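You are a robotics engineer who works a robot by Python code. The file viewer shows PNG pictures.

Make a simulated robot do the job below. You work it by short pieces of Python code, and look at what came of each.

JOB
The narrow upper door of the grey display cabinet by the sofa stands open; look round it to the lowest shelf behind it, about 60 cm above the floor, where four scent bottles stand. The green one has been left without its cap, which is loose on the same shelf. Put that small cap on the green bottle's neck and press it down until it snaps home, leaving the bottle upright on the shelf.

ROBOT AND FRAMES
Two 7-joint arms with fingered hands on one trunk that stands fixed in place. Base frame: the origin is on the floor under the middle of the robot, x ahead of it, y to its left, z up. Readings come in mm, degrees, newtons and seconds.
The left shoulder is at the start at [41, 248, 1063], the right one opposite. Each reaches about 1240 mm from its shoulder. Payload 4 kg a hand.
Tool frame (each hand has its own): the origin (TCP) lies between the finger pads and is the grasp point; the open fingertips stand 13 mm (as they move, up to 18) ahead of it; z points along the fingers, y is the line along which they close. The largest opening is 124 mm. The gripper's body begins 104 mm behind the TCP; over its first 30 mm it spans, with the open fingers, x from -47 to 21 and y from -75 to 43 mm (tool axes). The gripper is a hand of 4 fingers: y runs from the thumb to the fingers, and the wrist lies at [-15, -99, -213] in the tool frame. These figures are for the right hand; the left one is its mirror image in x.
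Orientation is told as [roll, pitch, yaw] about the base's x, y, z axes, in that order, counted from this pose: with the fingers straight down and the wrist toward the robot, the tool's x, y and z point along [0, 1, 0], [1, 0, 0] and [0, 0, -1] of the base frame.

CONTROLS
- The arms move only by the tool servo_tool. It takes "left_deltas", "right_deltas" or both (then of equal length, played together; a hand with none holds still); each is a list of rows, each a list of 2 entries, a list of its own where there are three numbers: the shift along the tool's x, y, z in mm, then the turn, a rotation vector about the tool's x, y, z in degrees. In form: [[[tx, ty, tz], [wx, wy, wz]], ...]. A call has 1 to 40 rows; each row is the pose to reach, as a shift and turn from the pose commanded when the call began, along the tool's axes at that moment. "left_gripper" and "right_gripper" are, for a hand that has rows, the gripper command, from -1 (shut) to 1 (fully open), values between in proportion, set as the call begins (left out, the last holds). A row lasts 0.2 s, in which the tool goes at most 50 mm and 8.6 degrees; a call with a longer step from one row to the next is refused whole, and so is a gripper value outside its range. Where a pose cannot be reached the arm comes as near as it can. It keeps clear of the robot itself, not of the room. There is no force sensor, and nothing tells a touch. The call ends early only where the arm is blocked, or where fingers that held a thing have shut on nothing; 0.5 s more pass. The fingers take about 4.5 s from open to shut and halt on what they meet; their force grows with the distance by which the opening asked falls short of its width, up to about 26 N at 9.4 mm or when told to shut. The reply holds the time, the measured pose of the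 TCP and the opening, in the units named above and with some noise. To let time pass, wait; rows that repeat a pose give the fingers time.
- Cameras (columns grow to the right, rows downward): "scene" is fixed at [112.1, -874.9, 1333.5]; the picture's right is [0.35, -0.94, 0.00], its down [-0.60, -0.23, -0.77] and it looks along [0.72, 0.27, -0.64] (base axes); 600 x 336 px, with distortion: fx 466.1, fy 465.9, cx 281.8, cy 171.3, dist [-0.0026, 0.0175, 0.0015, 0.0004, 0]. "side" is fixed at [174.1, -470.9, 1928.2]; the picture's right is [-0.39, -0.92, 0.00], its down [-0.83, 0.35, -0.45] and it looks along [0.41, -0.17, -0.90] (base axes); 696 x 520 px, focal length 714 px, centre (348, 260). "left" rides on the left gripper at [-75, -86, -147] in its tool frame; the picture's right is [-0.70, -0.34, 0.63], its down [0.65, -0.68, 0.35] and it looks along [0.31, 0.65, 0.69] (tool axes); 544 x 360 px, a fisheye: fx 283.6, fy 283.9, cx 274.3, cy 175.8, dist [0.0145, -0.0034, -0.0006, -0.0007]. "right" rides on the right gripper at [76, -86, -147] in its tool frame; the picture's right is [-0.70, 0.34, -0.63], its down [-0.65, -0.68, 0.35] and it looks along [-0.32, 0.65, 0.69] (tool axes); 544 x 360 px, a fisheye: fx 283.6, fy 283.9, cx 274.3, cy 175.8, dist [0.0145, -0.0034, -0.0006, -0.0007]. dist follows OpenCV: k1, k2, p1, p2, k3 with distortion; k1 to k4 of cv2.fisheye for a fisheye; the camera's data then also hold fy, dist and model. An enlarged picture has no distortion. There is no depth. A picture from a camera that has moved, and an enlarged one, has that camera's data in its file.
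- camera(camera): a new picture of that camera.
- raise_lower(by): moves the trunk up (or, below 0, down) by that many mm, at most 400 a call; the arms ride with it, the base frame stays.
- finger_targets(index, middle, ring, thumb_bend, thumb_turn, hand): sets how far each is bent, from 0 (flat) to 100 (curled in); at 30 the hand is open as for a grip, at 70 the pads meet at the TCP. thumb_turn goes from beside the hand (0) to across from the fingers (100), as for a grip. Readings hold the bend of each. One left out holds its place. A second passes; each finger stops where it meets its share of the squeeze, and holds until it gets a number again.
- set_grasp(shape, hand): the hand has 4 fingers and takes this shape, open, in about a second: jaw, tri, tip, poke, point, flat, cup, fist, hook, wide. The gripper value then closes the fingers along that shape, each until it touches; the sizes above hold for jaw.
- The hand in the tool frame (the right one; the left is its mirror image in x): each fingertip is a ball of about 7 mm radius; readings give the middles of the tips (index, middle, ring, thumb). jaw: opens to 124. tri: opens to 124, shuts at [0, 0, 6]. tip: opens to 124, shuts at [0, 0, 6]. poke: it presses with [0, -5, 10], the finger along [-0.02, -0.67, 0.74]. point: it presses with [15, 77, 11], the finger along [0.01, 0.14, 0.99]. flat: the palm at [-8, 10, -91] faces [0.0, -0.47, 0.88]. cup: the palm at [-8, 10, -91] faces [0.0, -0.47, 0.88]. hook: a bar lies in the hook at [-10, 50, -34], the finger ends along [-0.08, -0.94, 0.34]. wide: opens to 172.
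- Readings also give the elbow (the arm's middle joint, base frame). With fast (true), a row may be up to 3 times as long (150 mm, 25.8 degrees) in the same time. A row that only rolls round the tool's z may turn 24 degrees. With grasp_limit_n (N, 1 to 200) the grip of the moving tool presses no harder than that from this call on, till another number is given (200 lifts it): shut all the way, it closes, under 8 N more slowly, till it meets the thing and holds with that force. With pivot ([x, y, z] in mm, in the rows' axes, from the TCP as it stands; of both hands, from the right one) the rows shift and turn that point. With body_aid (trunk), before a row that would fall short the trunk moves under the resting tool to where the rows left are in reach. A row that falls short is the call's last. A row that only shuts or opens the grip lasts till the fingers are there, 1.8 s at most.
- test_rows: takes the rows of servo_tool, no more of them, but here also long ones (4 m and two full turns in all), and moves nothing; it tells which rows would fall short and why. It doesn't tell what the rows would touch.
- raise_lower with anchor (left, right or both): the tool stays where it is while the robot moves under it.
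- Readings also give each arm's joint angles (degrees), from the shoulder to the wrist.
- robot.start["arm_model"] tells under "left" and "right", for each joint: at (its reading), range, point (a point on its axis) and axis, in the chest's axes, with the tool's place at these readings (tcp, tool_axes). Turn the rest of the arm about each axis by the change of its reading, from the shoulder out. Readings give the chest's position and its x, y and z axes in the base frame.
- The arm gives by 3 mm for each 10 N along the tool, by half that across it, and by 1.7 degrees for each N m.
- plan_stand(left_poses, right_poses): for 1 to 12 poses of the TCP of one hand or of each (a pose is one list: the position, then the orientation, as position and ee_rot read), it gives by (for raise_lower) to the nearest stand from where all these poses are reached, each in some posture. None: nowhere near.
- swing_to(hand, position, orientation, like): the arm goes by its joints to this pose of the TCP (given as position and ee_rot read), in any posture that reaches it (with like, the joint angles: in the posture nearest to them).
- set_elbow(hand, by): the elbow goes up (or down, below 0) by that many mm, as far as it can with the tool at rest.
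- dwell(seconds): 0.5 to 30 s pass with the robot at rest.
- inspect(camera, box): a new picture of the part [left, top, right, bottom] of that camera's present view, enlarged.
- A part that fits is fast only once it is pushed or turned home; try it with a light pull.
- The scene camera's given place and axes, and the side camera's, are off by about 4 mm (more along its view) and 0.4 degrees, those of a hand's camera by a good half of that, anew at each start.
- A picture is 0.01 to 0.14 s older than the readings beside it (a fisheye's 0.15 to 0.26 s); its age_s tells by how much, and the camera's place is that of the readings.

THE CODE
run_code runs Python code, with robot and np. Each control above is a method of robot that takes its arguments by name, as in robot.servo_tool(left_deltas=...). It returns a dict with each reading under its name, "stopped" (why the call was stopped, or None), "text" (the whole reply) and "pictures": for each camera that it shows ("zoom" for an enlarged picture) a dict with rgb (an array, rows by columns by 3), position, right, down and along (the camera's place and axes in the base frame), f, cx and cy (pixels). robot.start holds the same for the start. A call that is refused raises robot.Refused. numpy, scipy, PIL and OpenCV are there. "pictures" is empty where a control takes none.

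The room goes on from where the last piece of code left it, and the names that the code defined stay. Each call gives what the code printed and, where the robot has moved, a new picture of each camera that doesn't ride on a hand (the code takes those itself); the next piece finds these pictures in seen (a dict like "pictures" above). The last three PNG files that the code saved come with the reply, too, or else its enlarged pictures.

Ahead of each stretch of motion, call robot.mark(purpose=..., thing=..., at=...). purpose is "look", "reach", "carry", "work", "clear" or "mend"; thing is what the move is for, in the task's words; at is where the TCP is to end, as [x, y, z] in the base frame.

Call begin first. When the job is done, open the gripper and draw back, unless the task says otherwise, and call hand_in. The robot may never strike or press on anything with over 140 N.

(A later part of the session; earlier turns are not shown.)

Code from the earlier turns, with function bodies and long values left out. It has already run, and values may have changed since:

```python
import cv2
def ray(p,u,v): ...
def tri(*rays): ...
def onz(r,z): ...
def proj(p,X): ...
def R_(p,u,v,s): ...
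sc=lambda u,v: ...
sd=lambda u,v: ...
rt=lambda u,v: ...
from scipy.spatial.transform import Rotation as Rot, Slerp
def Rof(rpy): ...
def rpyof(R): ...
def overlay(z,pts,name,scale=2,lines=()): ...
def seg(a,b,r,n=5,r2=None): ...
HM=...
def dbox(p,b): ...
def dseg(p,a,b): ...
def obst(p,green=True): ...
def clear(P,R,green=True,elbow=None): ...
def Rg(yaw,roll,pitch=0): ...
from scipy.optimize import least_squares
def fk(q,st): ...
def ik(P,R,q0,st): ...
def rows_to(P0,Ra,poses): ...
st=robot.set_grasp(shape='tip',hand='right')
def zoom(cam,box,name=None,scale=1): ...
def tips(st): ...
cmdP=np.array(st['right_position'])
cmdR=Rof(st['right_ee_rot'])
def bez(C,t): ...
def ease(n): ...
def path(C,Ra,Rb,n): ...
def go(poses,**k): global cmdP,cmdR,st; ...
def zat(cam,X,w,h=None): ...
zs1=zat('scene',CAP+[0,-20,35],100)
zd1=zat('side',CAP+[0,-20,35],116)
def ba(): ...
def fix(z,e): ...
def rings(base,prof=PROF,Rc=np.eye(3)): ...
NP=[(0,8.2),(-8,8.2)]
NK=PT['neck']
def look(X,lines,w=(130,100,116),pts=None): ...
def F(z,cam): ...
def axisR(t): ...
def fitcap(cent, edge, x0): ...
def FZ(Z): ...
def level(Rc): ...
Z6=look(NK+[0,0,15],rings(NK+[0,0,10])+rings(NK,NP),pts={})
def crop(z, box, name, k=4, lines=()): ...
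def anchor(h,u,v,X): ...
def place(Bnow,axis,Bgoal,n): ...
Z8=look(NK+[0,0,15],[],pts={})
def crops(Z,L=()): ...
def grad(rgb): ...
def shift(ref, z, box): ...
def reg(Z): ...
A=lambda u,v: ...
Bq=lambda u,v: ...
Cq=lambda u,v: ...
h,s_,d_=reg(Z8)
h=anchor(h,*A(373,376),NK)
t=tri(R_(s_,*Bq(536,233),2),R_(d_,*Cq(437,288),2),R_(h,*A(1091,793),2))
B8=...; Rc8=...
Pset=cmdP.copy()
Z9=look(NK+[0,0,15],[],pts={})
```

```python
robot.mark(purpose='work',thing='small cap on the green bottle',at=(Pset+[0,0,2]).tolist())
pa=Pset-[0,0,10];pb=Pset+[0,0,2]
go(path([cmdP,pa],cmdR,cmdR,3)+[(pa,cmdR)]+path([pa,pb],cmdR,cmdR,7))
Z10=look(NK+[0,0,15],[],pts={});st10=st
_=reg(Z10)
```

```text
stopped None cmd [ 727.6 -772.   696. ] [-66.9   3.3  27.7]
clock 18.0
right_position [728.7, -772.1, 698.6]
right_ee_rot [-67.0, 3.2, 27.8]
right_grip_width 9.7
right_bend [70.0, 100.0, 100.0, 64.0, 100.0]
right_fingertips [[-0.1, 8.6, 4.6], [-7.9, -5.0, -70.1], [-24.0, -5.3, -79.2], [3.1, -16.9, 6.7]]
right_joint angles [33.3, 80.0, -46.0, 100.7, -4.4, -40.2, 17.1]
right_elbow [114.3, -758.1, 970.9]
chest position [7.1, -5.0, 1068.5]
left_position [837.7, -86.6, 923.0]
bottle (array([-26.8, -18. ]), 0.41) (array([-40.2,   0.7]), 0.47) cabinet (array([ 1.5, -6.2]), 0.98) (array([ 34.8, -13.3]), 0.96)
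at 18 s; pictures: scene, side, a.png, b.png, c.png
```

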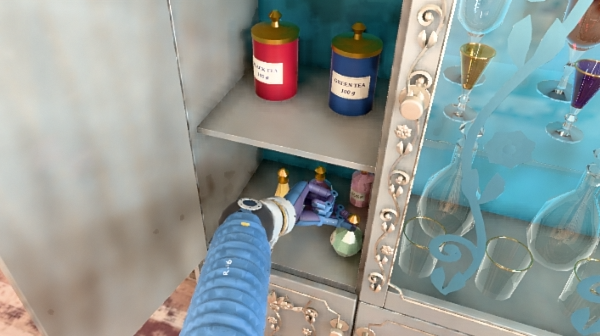

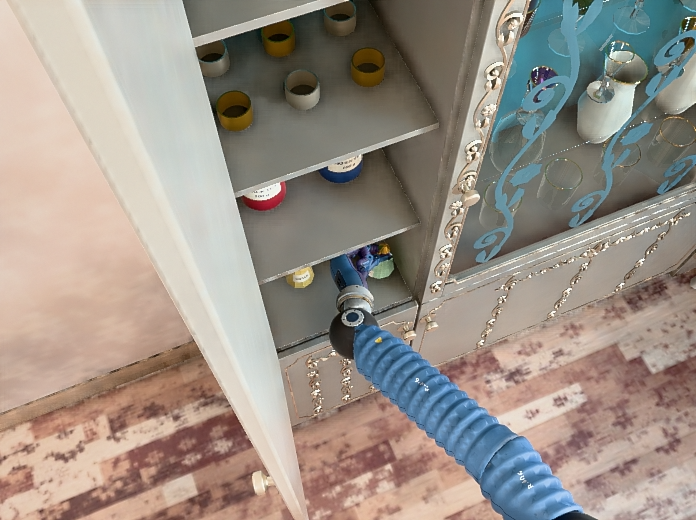

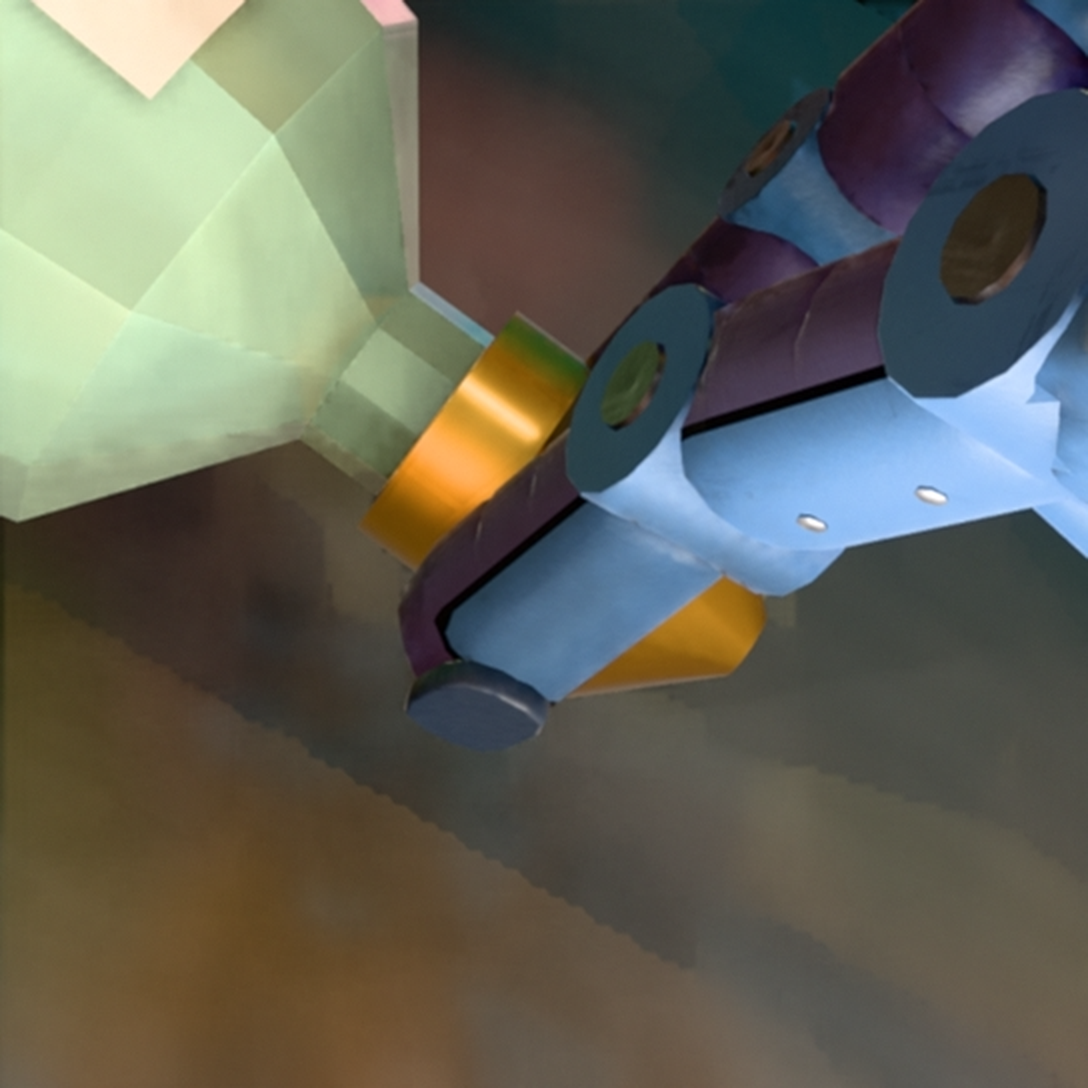

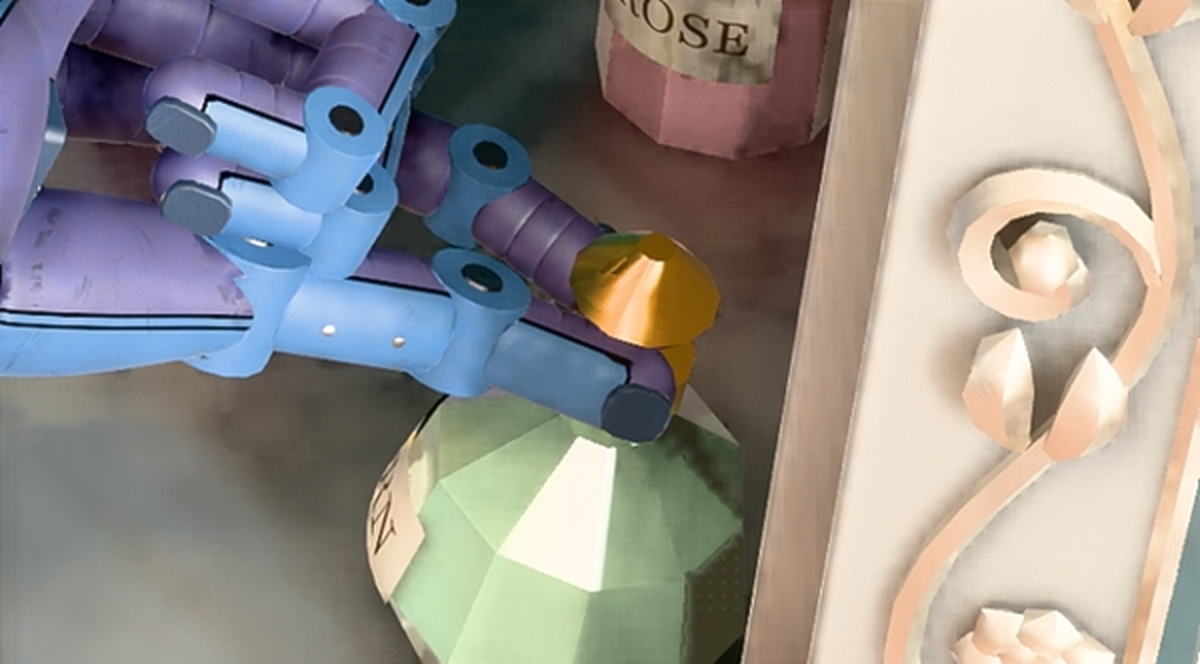

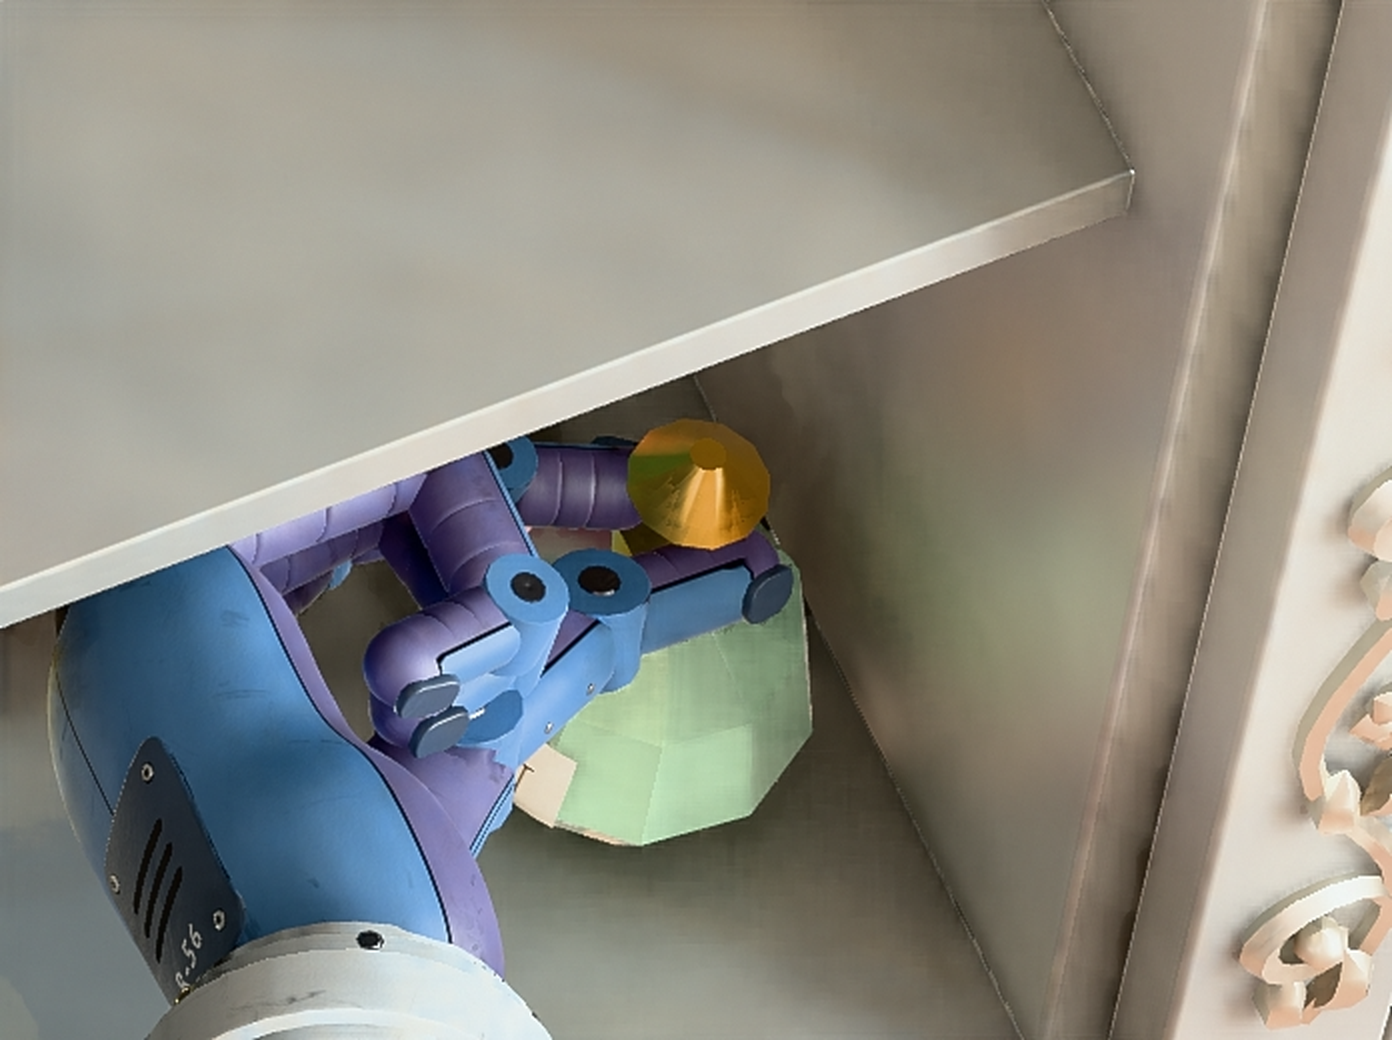

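```python
h,s_,d_=FZ(Z9);t9=tri(R_(s_,642,257,2),R_(d_,701,468,2));print(t9)
h,s_,d_=FZ(Z10);t10=tri(R_(s_,657,247,2),R_(d_,708,454,2));print(t10)
# rigid motion of the capped bottle from its vertices
_,s9,d9=FZ(Z9)
M=[(s9,s_,(624,612),(600,591),653),(s9,s_,(526,587),(499,553),653),(s9,s_,(715,594),(690,573),653),(s9,s_,(461,529),(439,489),653),(s9,s_,(624,470),(615,447),671),(s9,s_,(592,463),(581,437),671),
(d9,d_,(699,856),(641,846),628),(d9,d_,(806,815),(751,814),628),(d9,d_,(863,722),(812,735),628),(s9,s_,(642,257),(657,247),t9[0][2]),(d9,d_,(701,468),(708,454),t9[0][2])]
base9=t9[0]-[0,0,104]
def f(x):
    R=Rot.from_rotvec(x[3:],degrees=True).as_matrix()
    return np.concatenate([(proj(b,base9+x[:3]+R@(onz(R_(a,*u,2),z)-base9))[0]+.5)*2-.5-v for a,b,u,v,z in M])
s=least_squares(f,np.zeros(6),loss='soft_l1');print(s.x,s.fun)
ax=Rot.from_rotvec(s.x[3:],degrees=True).as_matrix()[:,2];base=base9+s.x[:3];print(ax*100,base,base9)
poses=place(base,ax,np.r_[base[:2],base9[2]-2.0],7)
print(poses[-1][0],rpyof(poses[-1][1]),clear(*poses[-1],False))
```

```text
(array([ 727.8, -780.5,  711.5]), [0.0, 0.0])
(array([ 729.1, -782.3,  713.1]), [0.1, 0.1])
[ 4.8  9.4  2.   6.2 -1.7 -2.3] [-3.7 -3.4  2.2  0.  -2.8  4.2  1.8 -1.7 -3.5  1.6 -0.7  1.4  2.5 -0.2
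  0.2  0.2 -0.3 -7.8 -0.2  0.1  0.3 -1.4]
[ -3.1 -10.8  99.4] [ 732.7 -771.1  609.5] [ 727.8 -780.5  607.5]
[ 730.3 -762.7  691.7] [-71.6   7.7  27.2] {'wall': (28, 'thumb'), 'up': (71, 'wrist'), 'shelf': (75, 'index'), 'left': (83, 'wrist'), 'door': (69, 'wrist'), 'amber': (45, 'palm'), 'knob': (244, 'wrist')}
at 18 s; pictures: none, as the robot has not moved
```

```python
poses=place(base,ax,np.r_[base[:2],base9[2]-2.6],7)
robot.mark(purpose='carry',thing='green bottle',at=poses[-1][0].tolist())
go(poses)
NK2=base.copy();NK2[2]=NK[2]
Z11=look(NK2+[0,0,0],rings(NK2)+rings(NK2,NP+[(-26,30),(-50,30)]),pts={},w=(170,130,116));st11=st
```

```text
stopped None cmd [ 730.3 -762.7  691.1] [-71.6   7.7  27.2]
clock 19.9
right_position [730.8, -761.5, 694.0]
right_ee_rot [-71.8, 7.6, 27.4]
right_grip_width 7.8
right_bend [70.0, 100.0, 100.0, 66.0, 100.0]
right_fingertips [[-0.6, 7.7, 5.3], [-9.0, -4.1, -70.9], [-24.0, -5.3, -79.2], [2.9, -14.9, 6.8]]
right_joint angles [34.0, 77.9, -47.0, 101.0, -6.9, -44.2, 11.8]
right_elbow [124.8, -753.1, 952.1]
chest position [6.8, -4.2, 1068.4]
left_position [837.7, -86.4, 922.6]
at 20 s; pictures: scene, side, a.png, b.png, c.png
```

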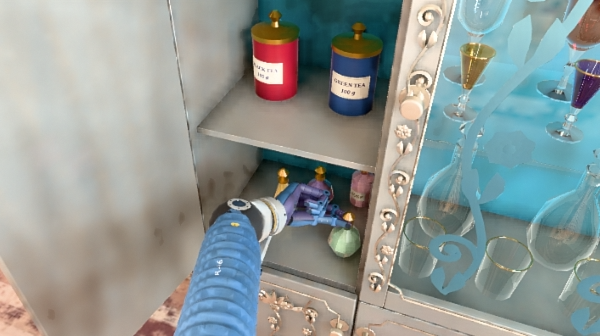

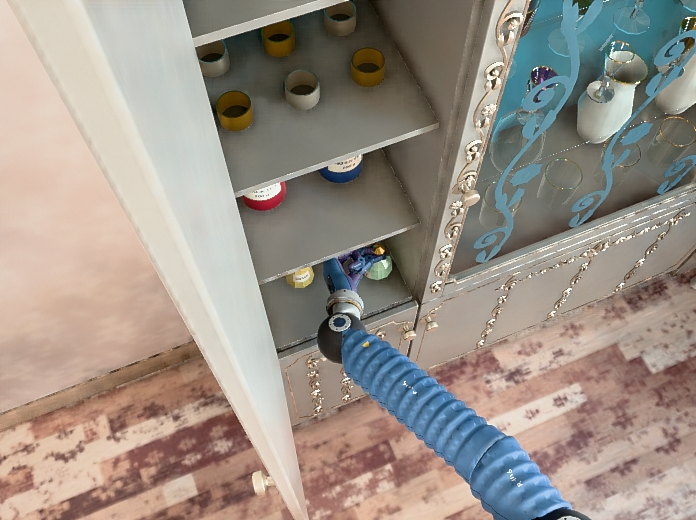

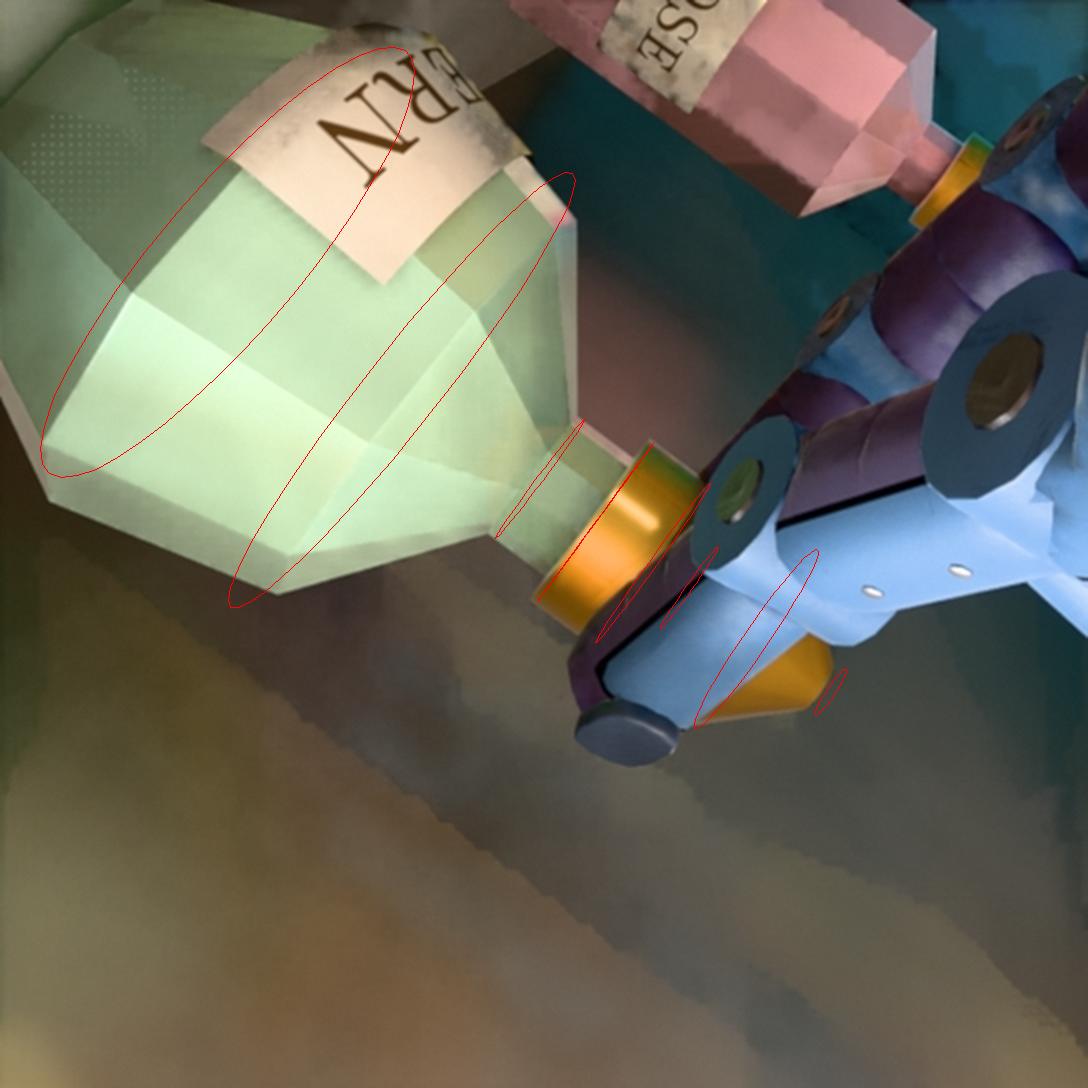

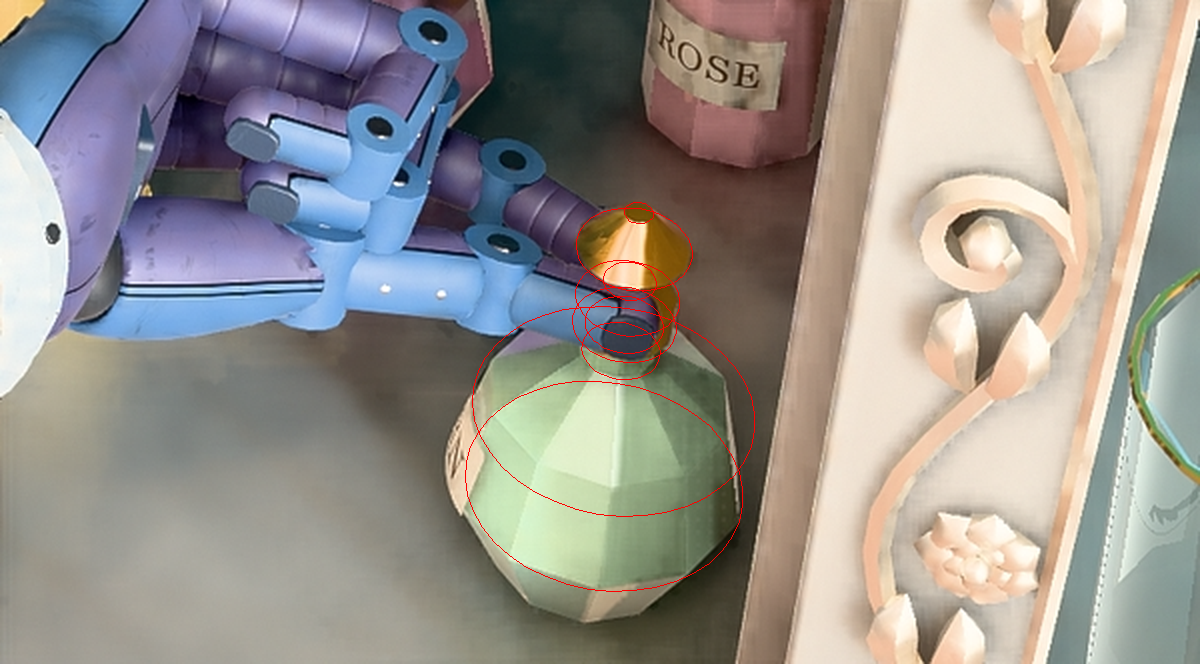

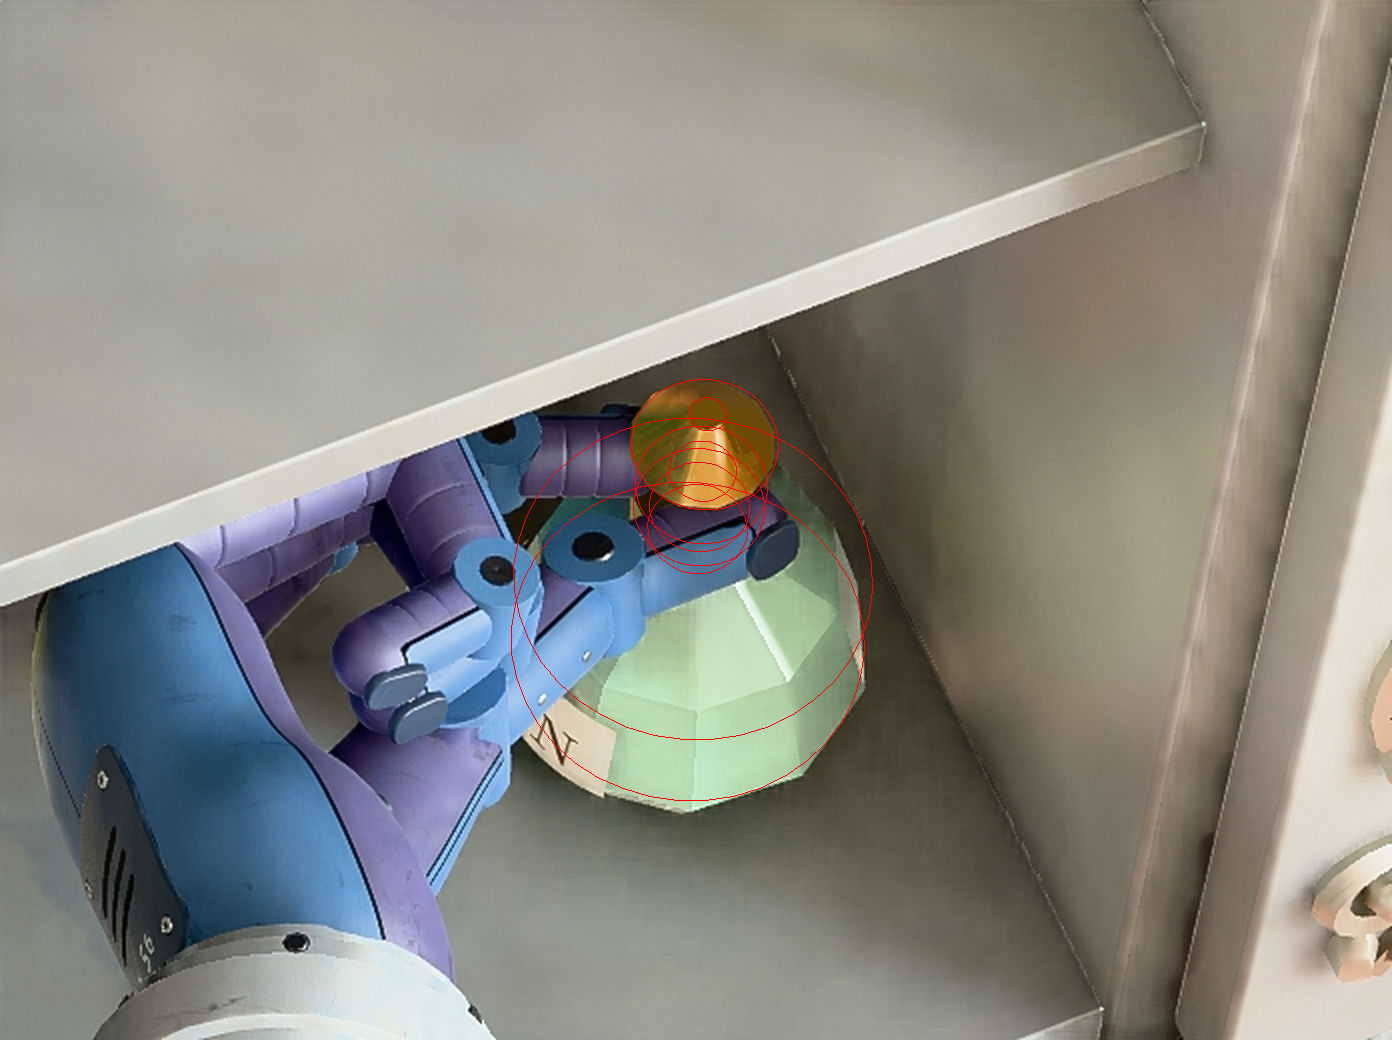

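```python
Pend=np.array([560,-690,745.])
robot.mark(purpose='clear',thing='small cap on the green bottle',at=Pend.tolist())
go([(cmdP,cmdR)],right_gripper=-0.32)
Z12=look(NK2,[],pts={},w=(170,130,116))
HM['index']=seg([14,30,-80],[8,54,-42],10)+seg([8,54,-42],[0,30,6],8)
HM['thumb']=seg([5,-25,-105],[2,-42,-50],17,r2=12)+seg([2,-42,-50],[0,-30,7],9,r2=8)
poses=path([cmdP,cmdP+[-18,36,8],cmdP+[-50,58,16],Pend],cmdR,Rg(28,58),12)
q=np.array(st['right_joint angles'])
for p,r in poses:
    q=ik(p,r,q,st);e=fk(q,st)[2][3]
    dc=min(dseg(p+r@c,NK2,NK2+[0,0,24])-12-rr for L in HM.values() for c,rr in L)
    print(p,e,'cap',round(dc),{k:v for k,v in clear(p,r,False,e).items() if v[0]<70})
```

```text
stopped None cmd [ 730.3 -762.7  691.1] [-71.6   7.7  27.2]
clock 21.7
right_position [730.3, -762.2, 693.9]
right_ee_rot [-71.8, 7.8, 27.4]
right_grip_width 43.3
right_bend [56.0, 95.0, 95.0, 55.0, 100.0]
right_fingertips [[0.1, 28.2, 4.5], [-8.1, -7.9, -59.3], [-24.2, -10.6, -66.9], [1.2, -31.5, 7.6]]
right_joint angles [34.1, 77.9, -47.0, 101.0, -6.7, -44.3, 11.6]
right_elbow [124.8, -753.1, 952.1]
chest position [7.0, -4.6, 1068.3]
left_position [837.7, -86.6, 922.8]
[ 729.2 -760.6  691.6] [ 124.9 -749.7  947.1] cap 9 {'wall': (24, 'thumb'), 'door': (68, 'wrist'), 'amber': (45, 'palm')}
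[ 726.  -754.9  692.9] [ 123.1 -750.6  950. ] cap 10 {'wall': (29, 'thumb'), 'door': (64, 'wrist'), 'amber': (45, 'palm')}
[ 720.6 -746.8  695. ] [ 119.9 -752.2  955.1] cap 16 {'wall': (38, 'thumb'), 'door': (59, 'wrist'), 'amber': (47, 'palm')}
[ 712.2 -737.4  697.9] [ 115.1 -754.6  963.1] cap 23 {'wall': (47, 'thumb'), 'door': (54, 'wrist'), 'amber': (50, 'index')}
[ 700.1 -727.6  701.8] [ 108.  -757.9  975.2] cap 33 {'wall': (57, 'thumb'), 'door': (50, 'wrist'), 'amber': (52, 'index')}
[ 683.5 -718.3  706.9] [  98.6 -761.8  993. ] cap 45 {'wall': (66, 'thumb'), 'up': (68, 'palm'), 'door': (48, 'wrist'), 'amber': (62, 'index')}
[ 662.2 -710.   713.4] [  86.9 -765.7 1017.5] cap 62 {'up': (65, 'palm'), 'door': (47, 'wrist')}
[ 637.1 -703.   721.1] [  74.  -768.6 1048. ] cap 83 {'up': (62, 'palm'), 'door': (48, 'wrist')}
[ 610.2 -697.4  729.3] [  60.8 -769.2 1081.3] cap 107 {'up': (68, 'ring_curl'), 'door': (51, 'wrist')}
[ 585.3 -693.4  737.1] [  48.8 -767.6 1111.7] cap 130 {'door': (54, 'wrist')}
[ 567.  -690.9  742.8] [  39.8 -765.2 1133.3] cap 148 {'door': (57, 'wrist')}
[ 560. -690.  745.] [  36.3 -764.  1141.3] cap 154 {'door': (58, 'wrist')}
at 22 s; pictures: scene, side, a.png, b.png, c.png
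```

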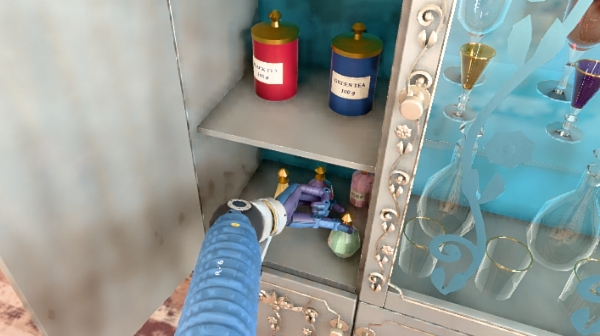

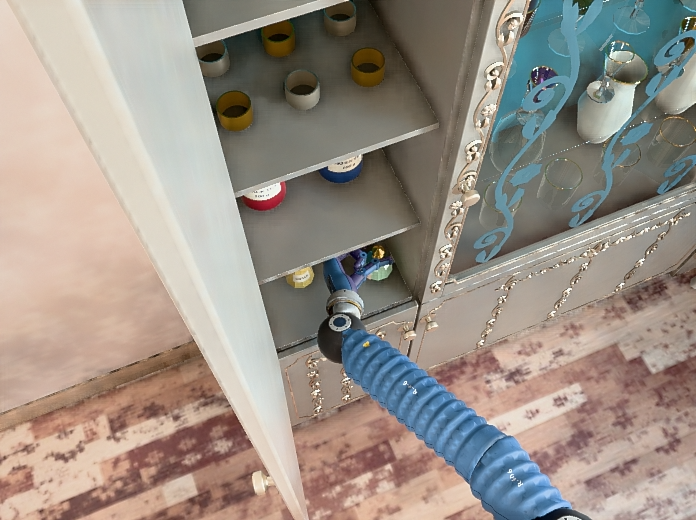

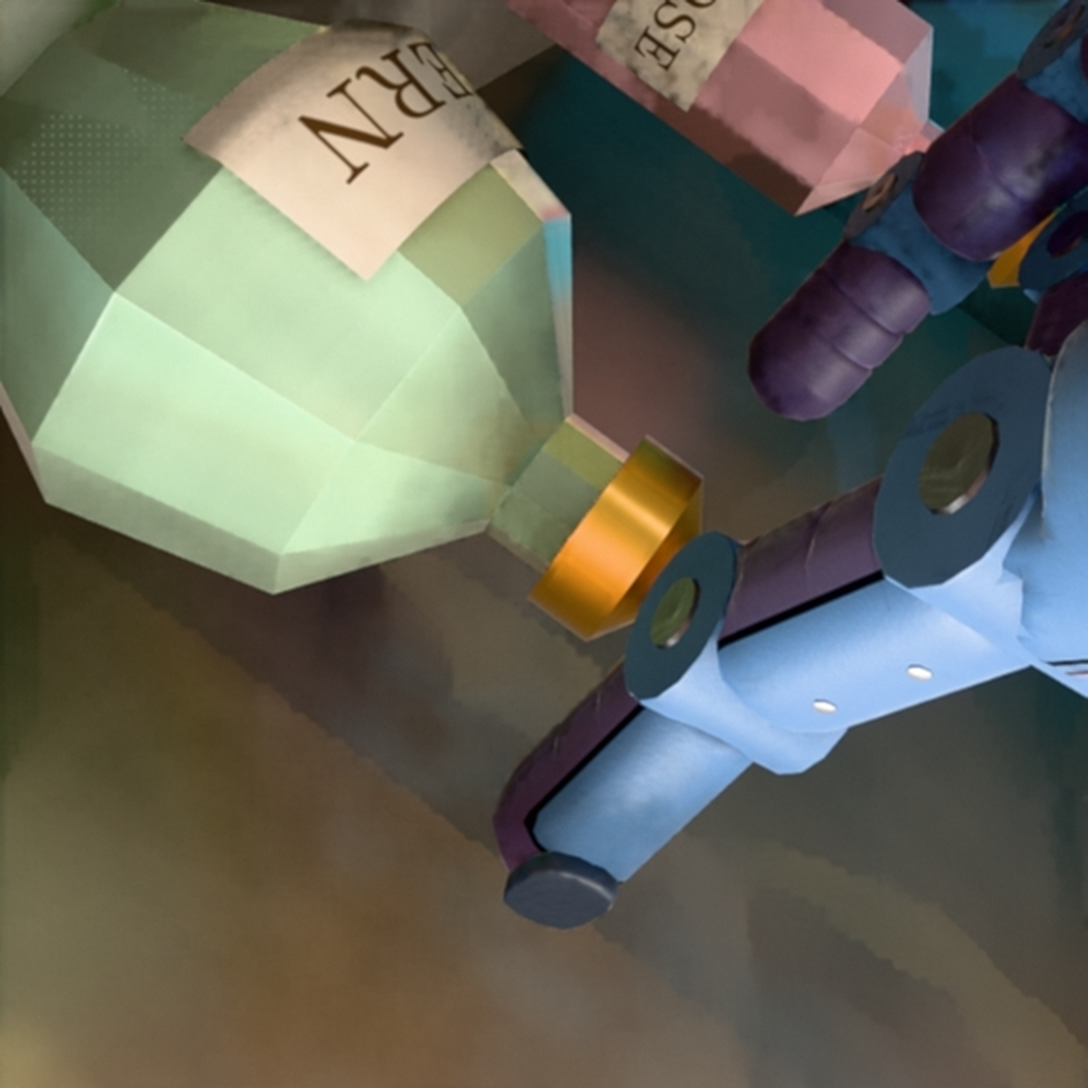

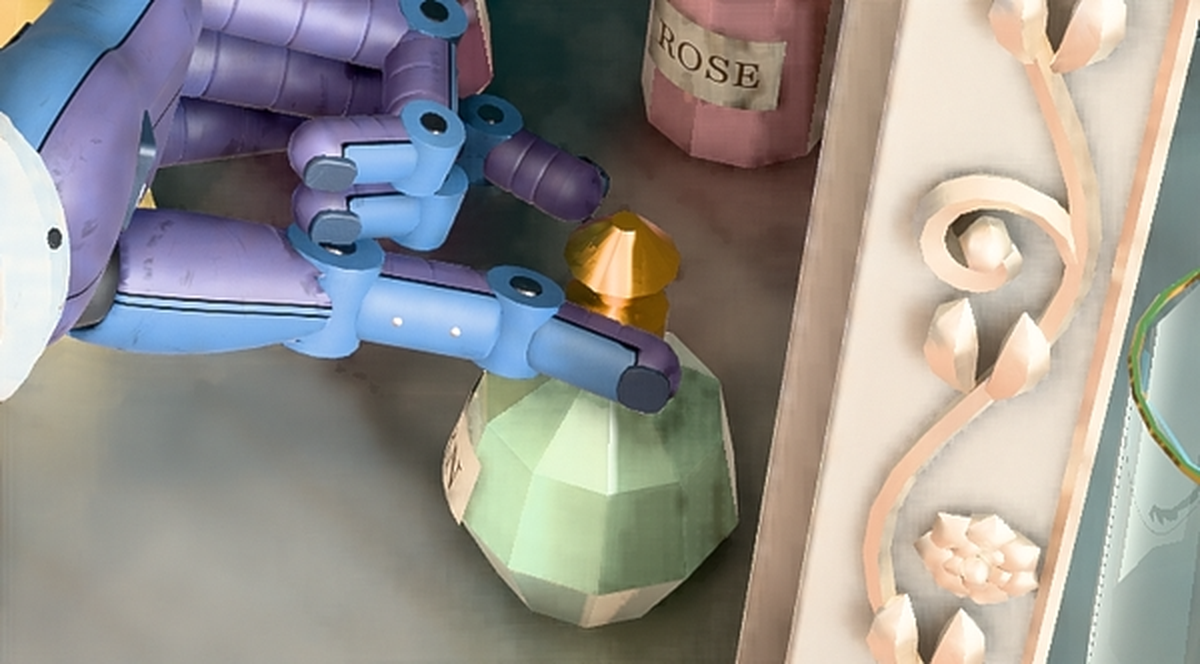

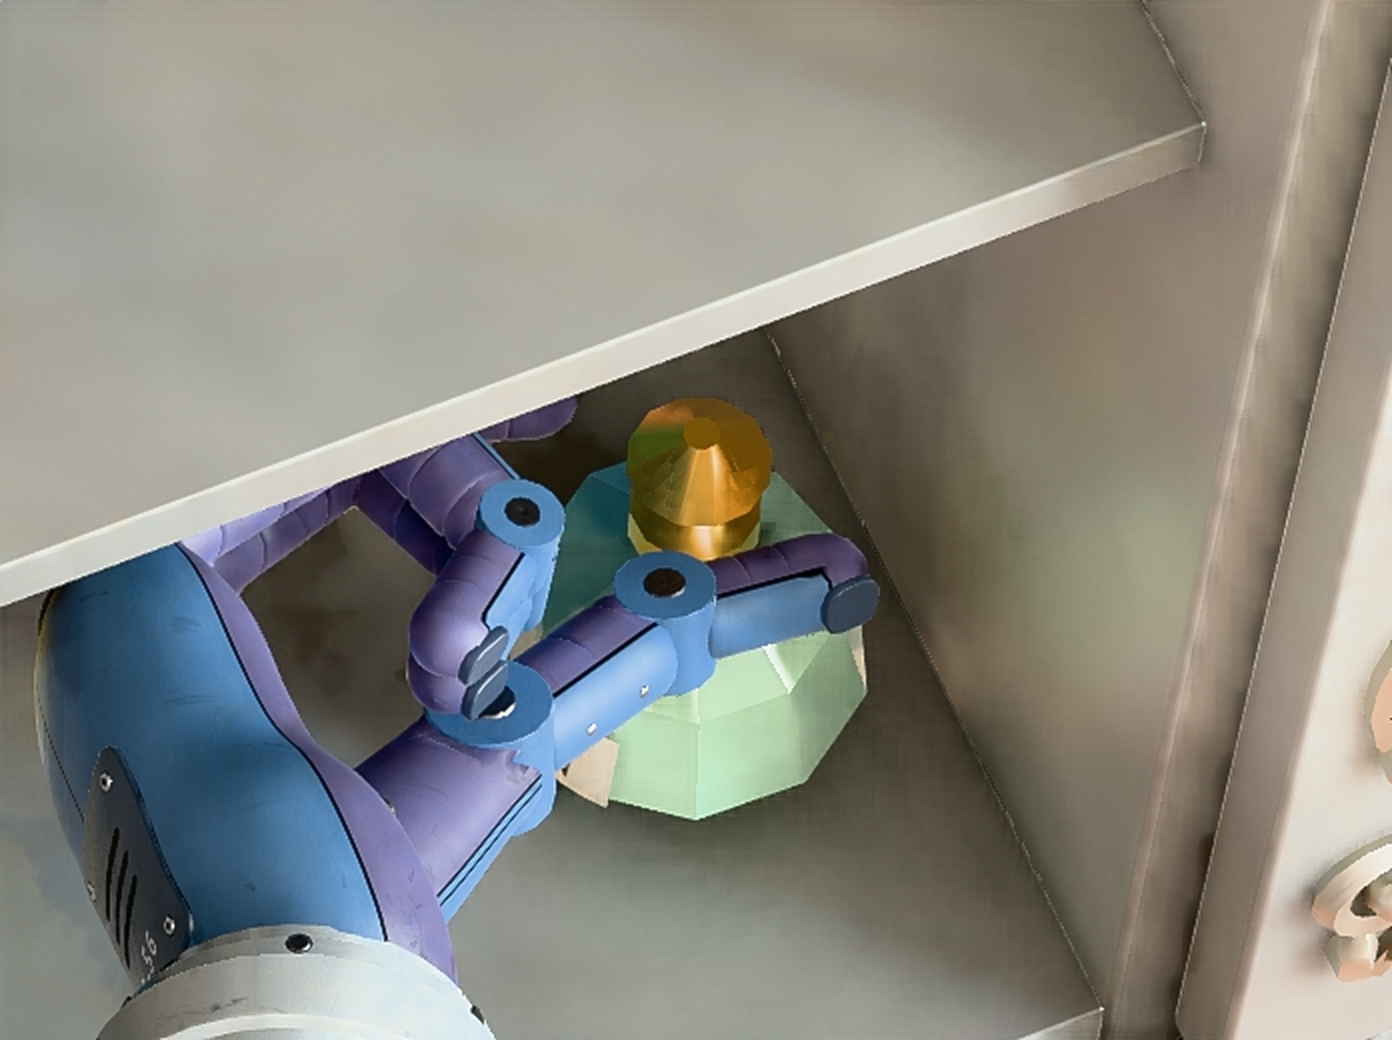

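```python
Pend=np.array([575,-705,745.])
robot.mark(purpose='clear',thing='small cap on the green bottle',at=Pend.tolist())
go(path([cmdP,cmdP+[-18,36,8],cmdP+[-50,52,16],Pend],cmdR,Rg(28,58),12))
Z13=look(NK2-[0,0,15],[],pts={},w=(100,130,116))
zz=zoom('scene',[230,150,400,275],'b.png',2)
```

```text
stopped None cmd [ 575. -705.  745.] [-58.   0.  28.]
clock 24.8
right_position [574.1, -705.7, 745.9]
right_ee_rot [-58.3, 0.4, 28.5]
right_grip_width 42.8
right_bend [56.0, 94.0, 95.0, 56.0, 100.0]
right_fingertips [[0.1, 28.2, 4.5], [-9.5, -6.4, -60.7], [-24.2, -10.6, -66.9], [1.0, -30.2, 6.7]]
right_joint angles [28.5, 101.3, -53.0, 124.1, -7.0, -44.4, 42.6]
right_elbow [34.9, -761.4, 1143.7]
chest position [6.2, -5.3, 1069.8]
left_position [837.8, -86.9, 922.3]
at 25 s; pictures: scene, side, a.png, c.png, b.png
```

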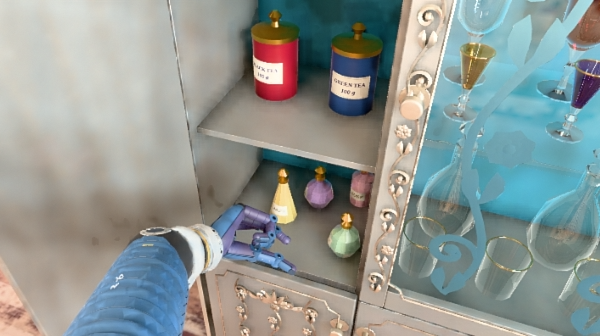

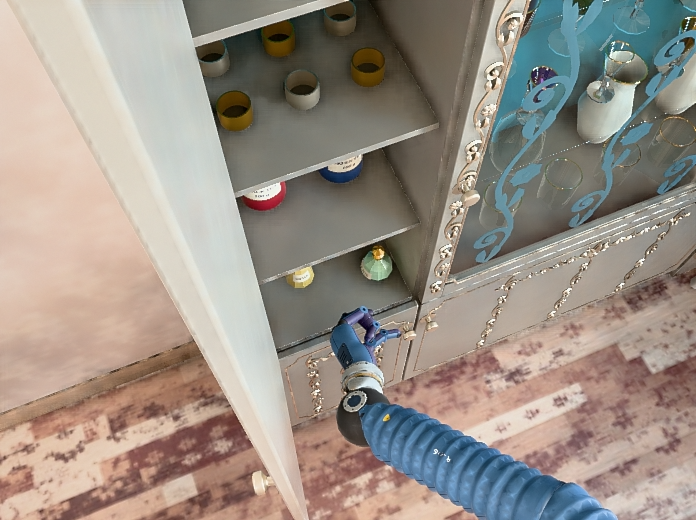

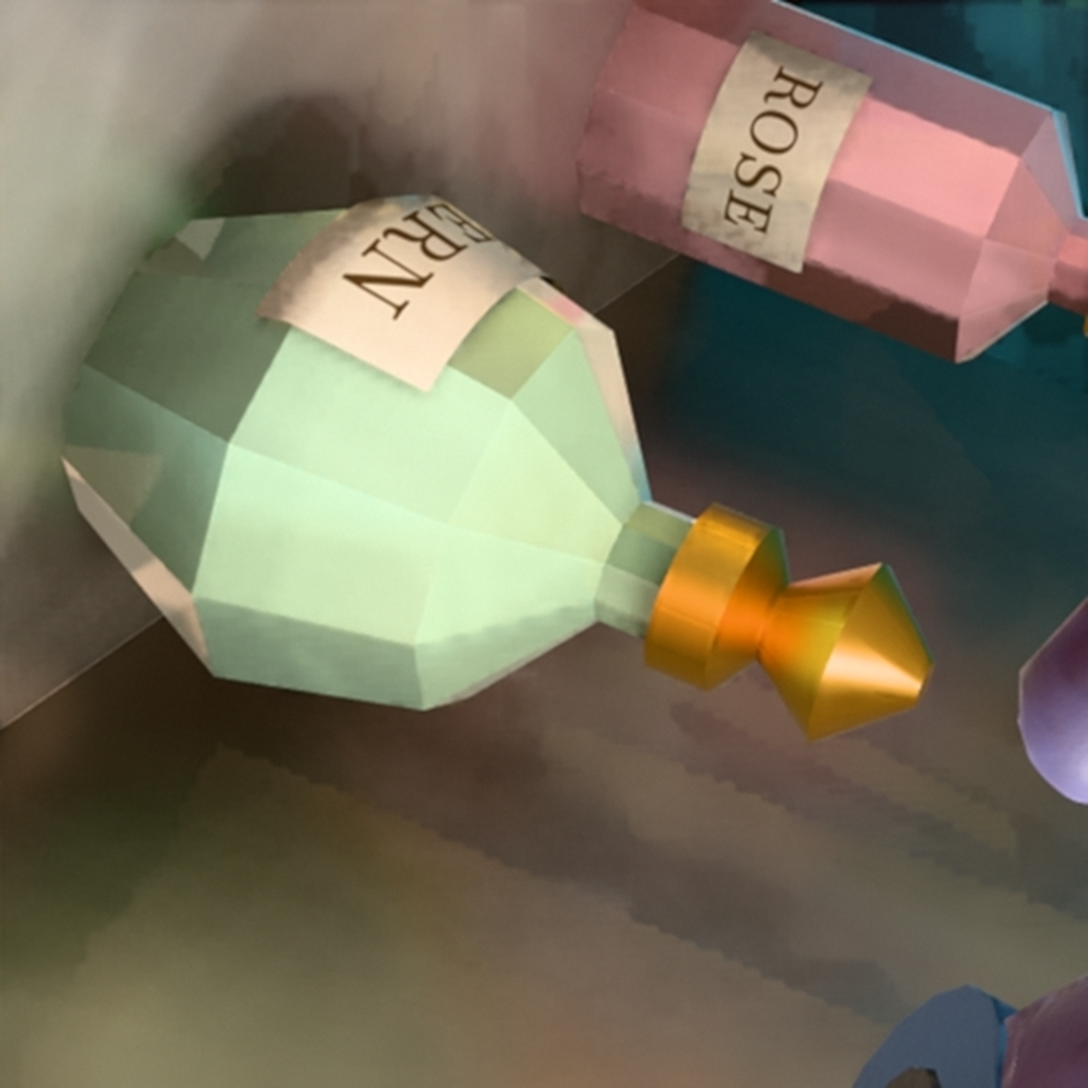

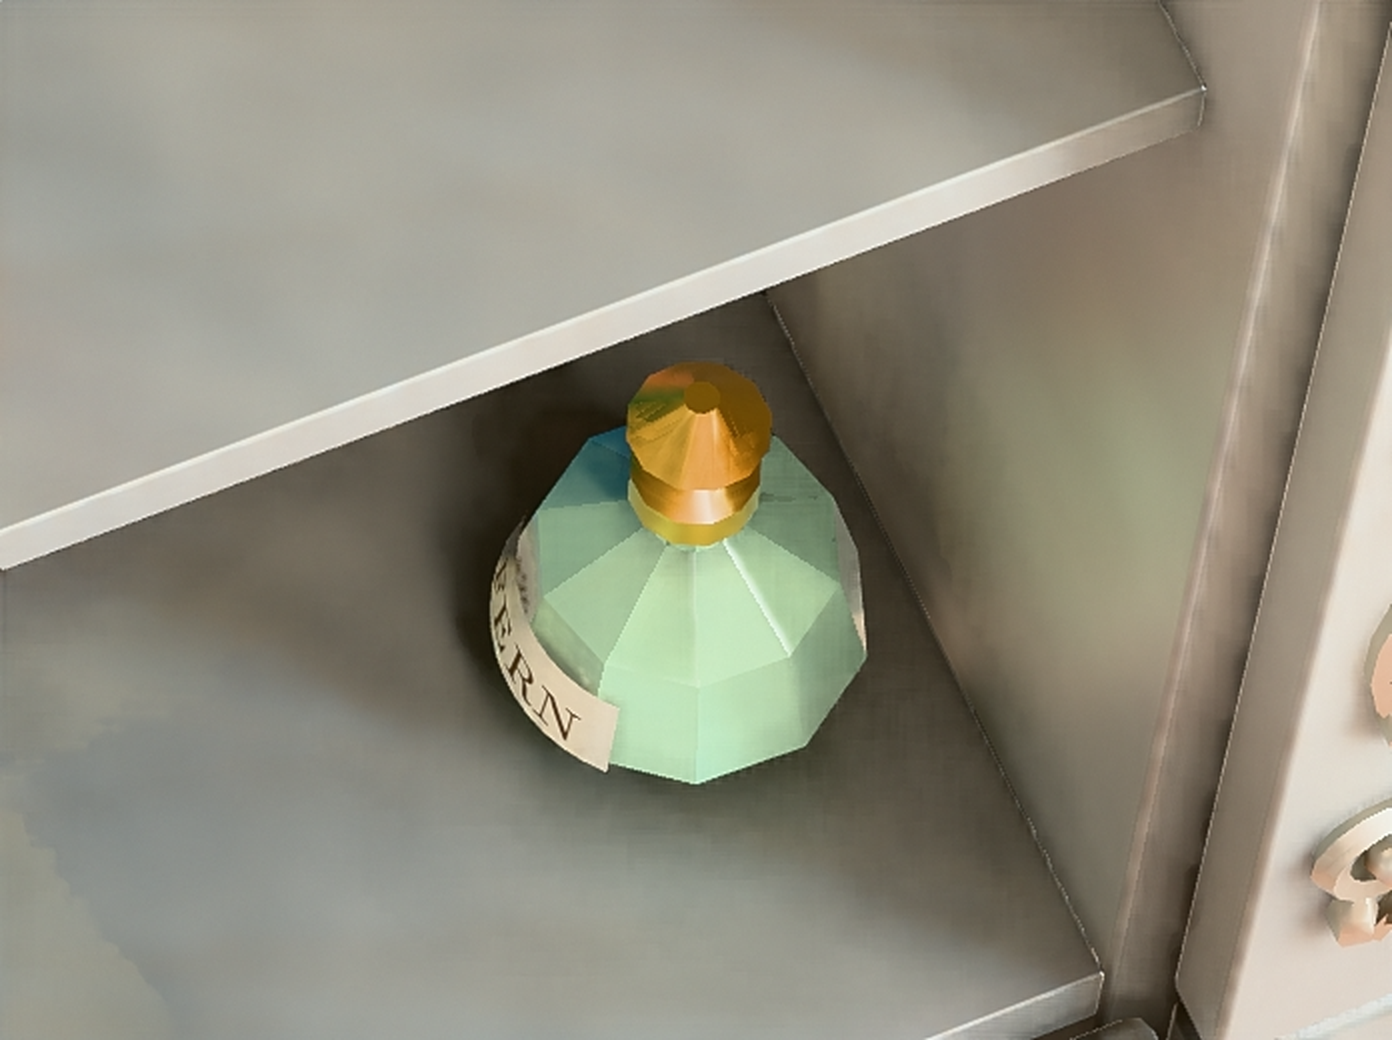

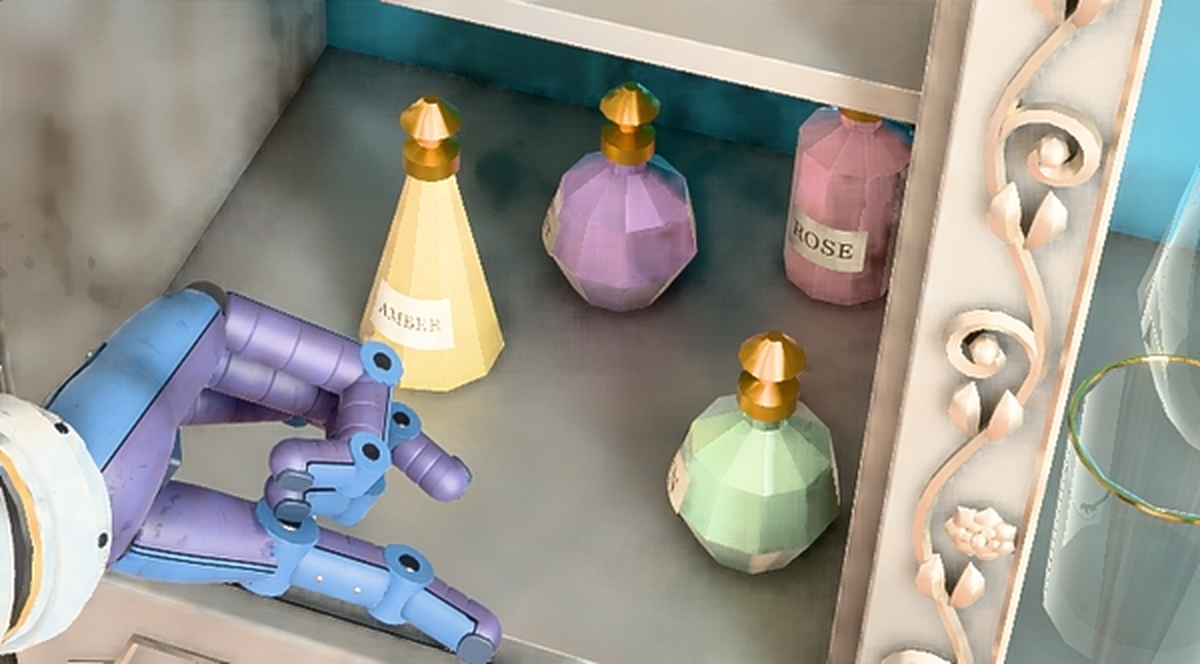

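Request:
hand_in()

```text
Handed in.
```

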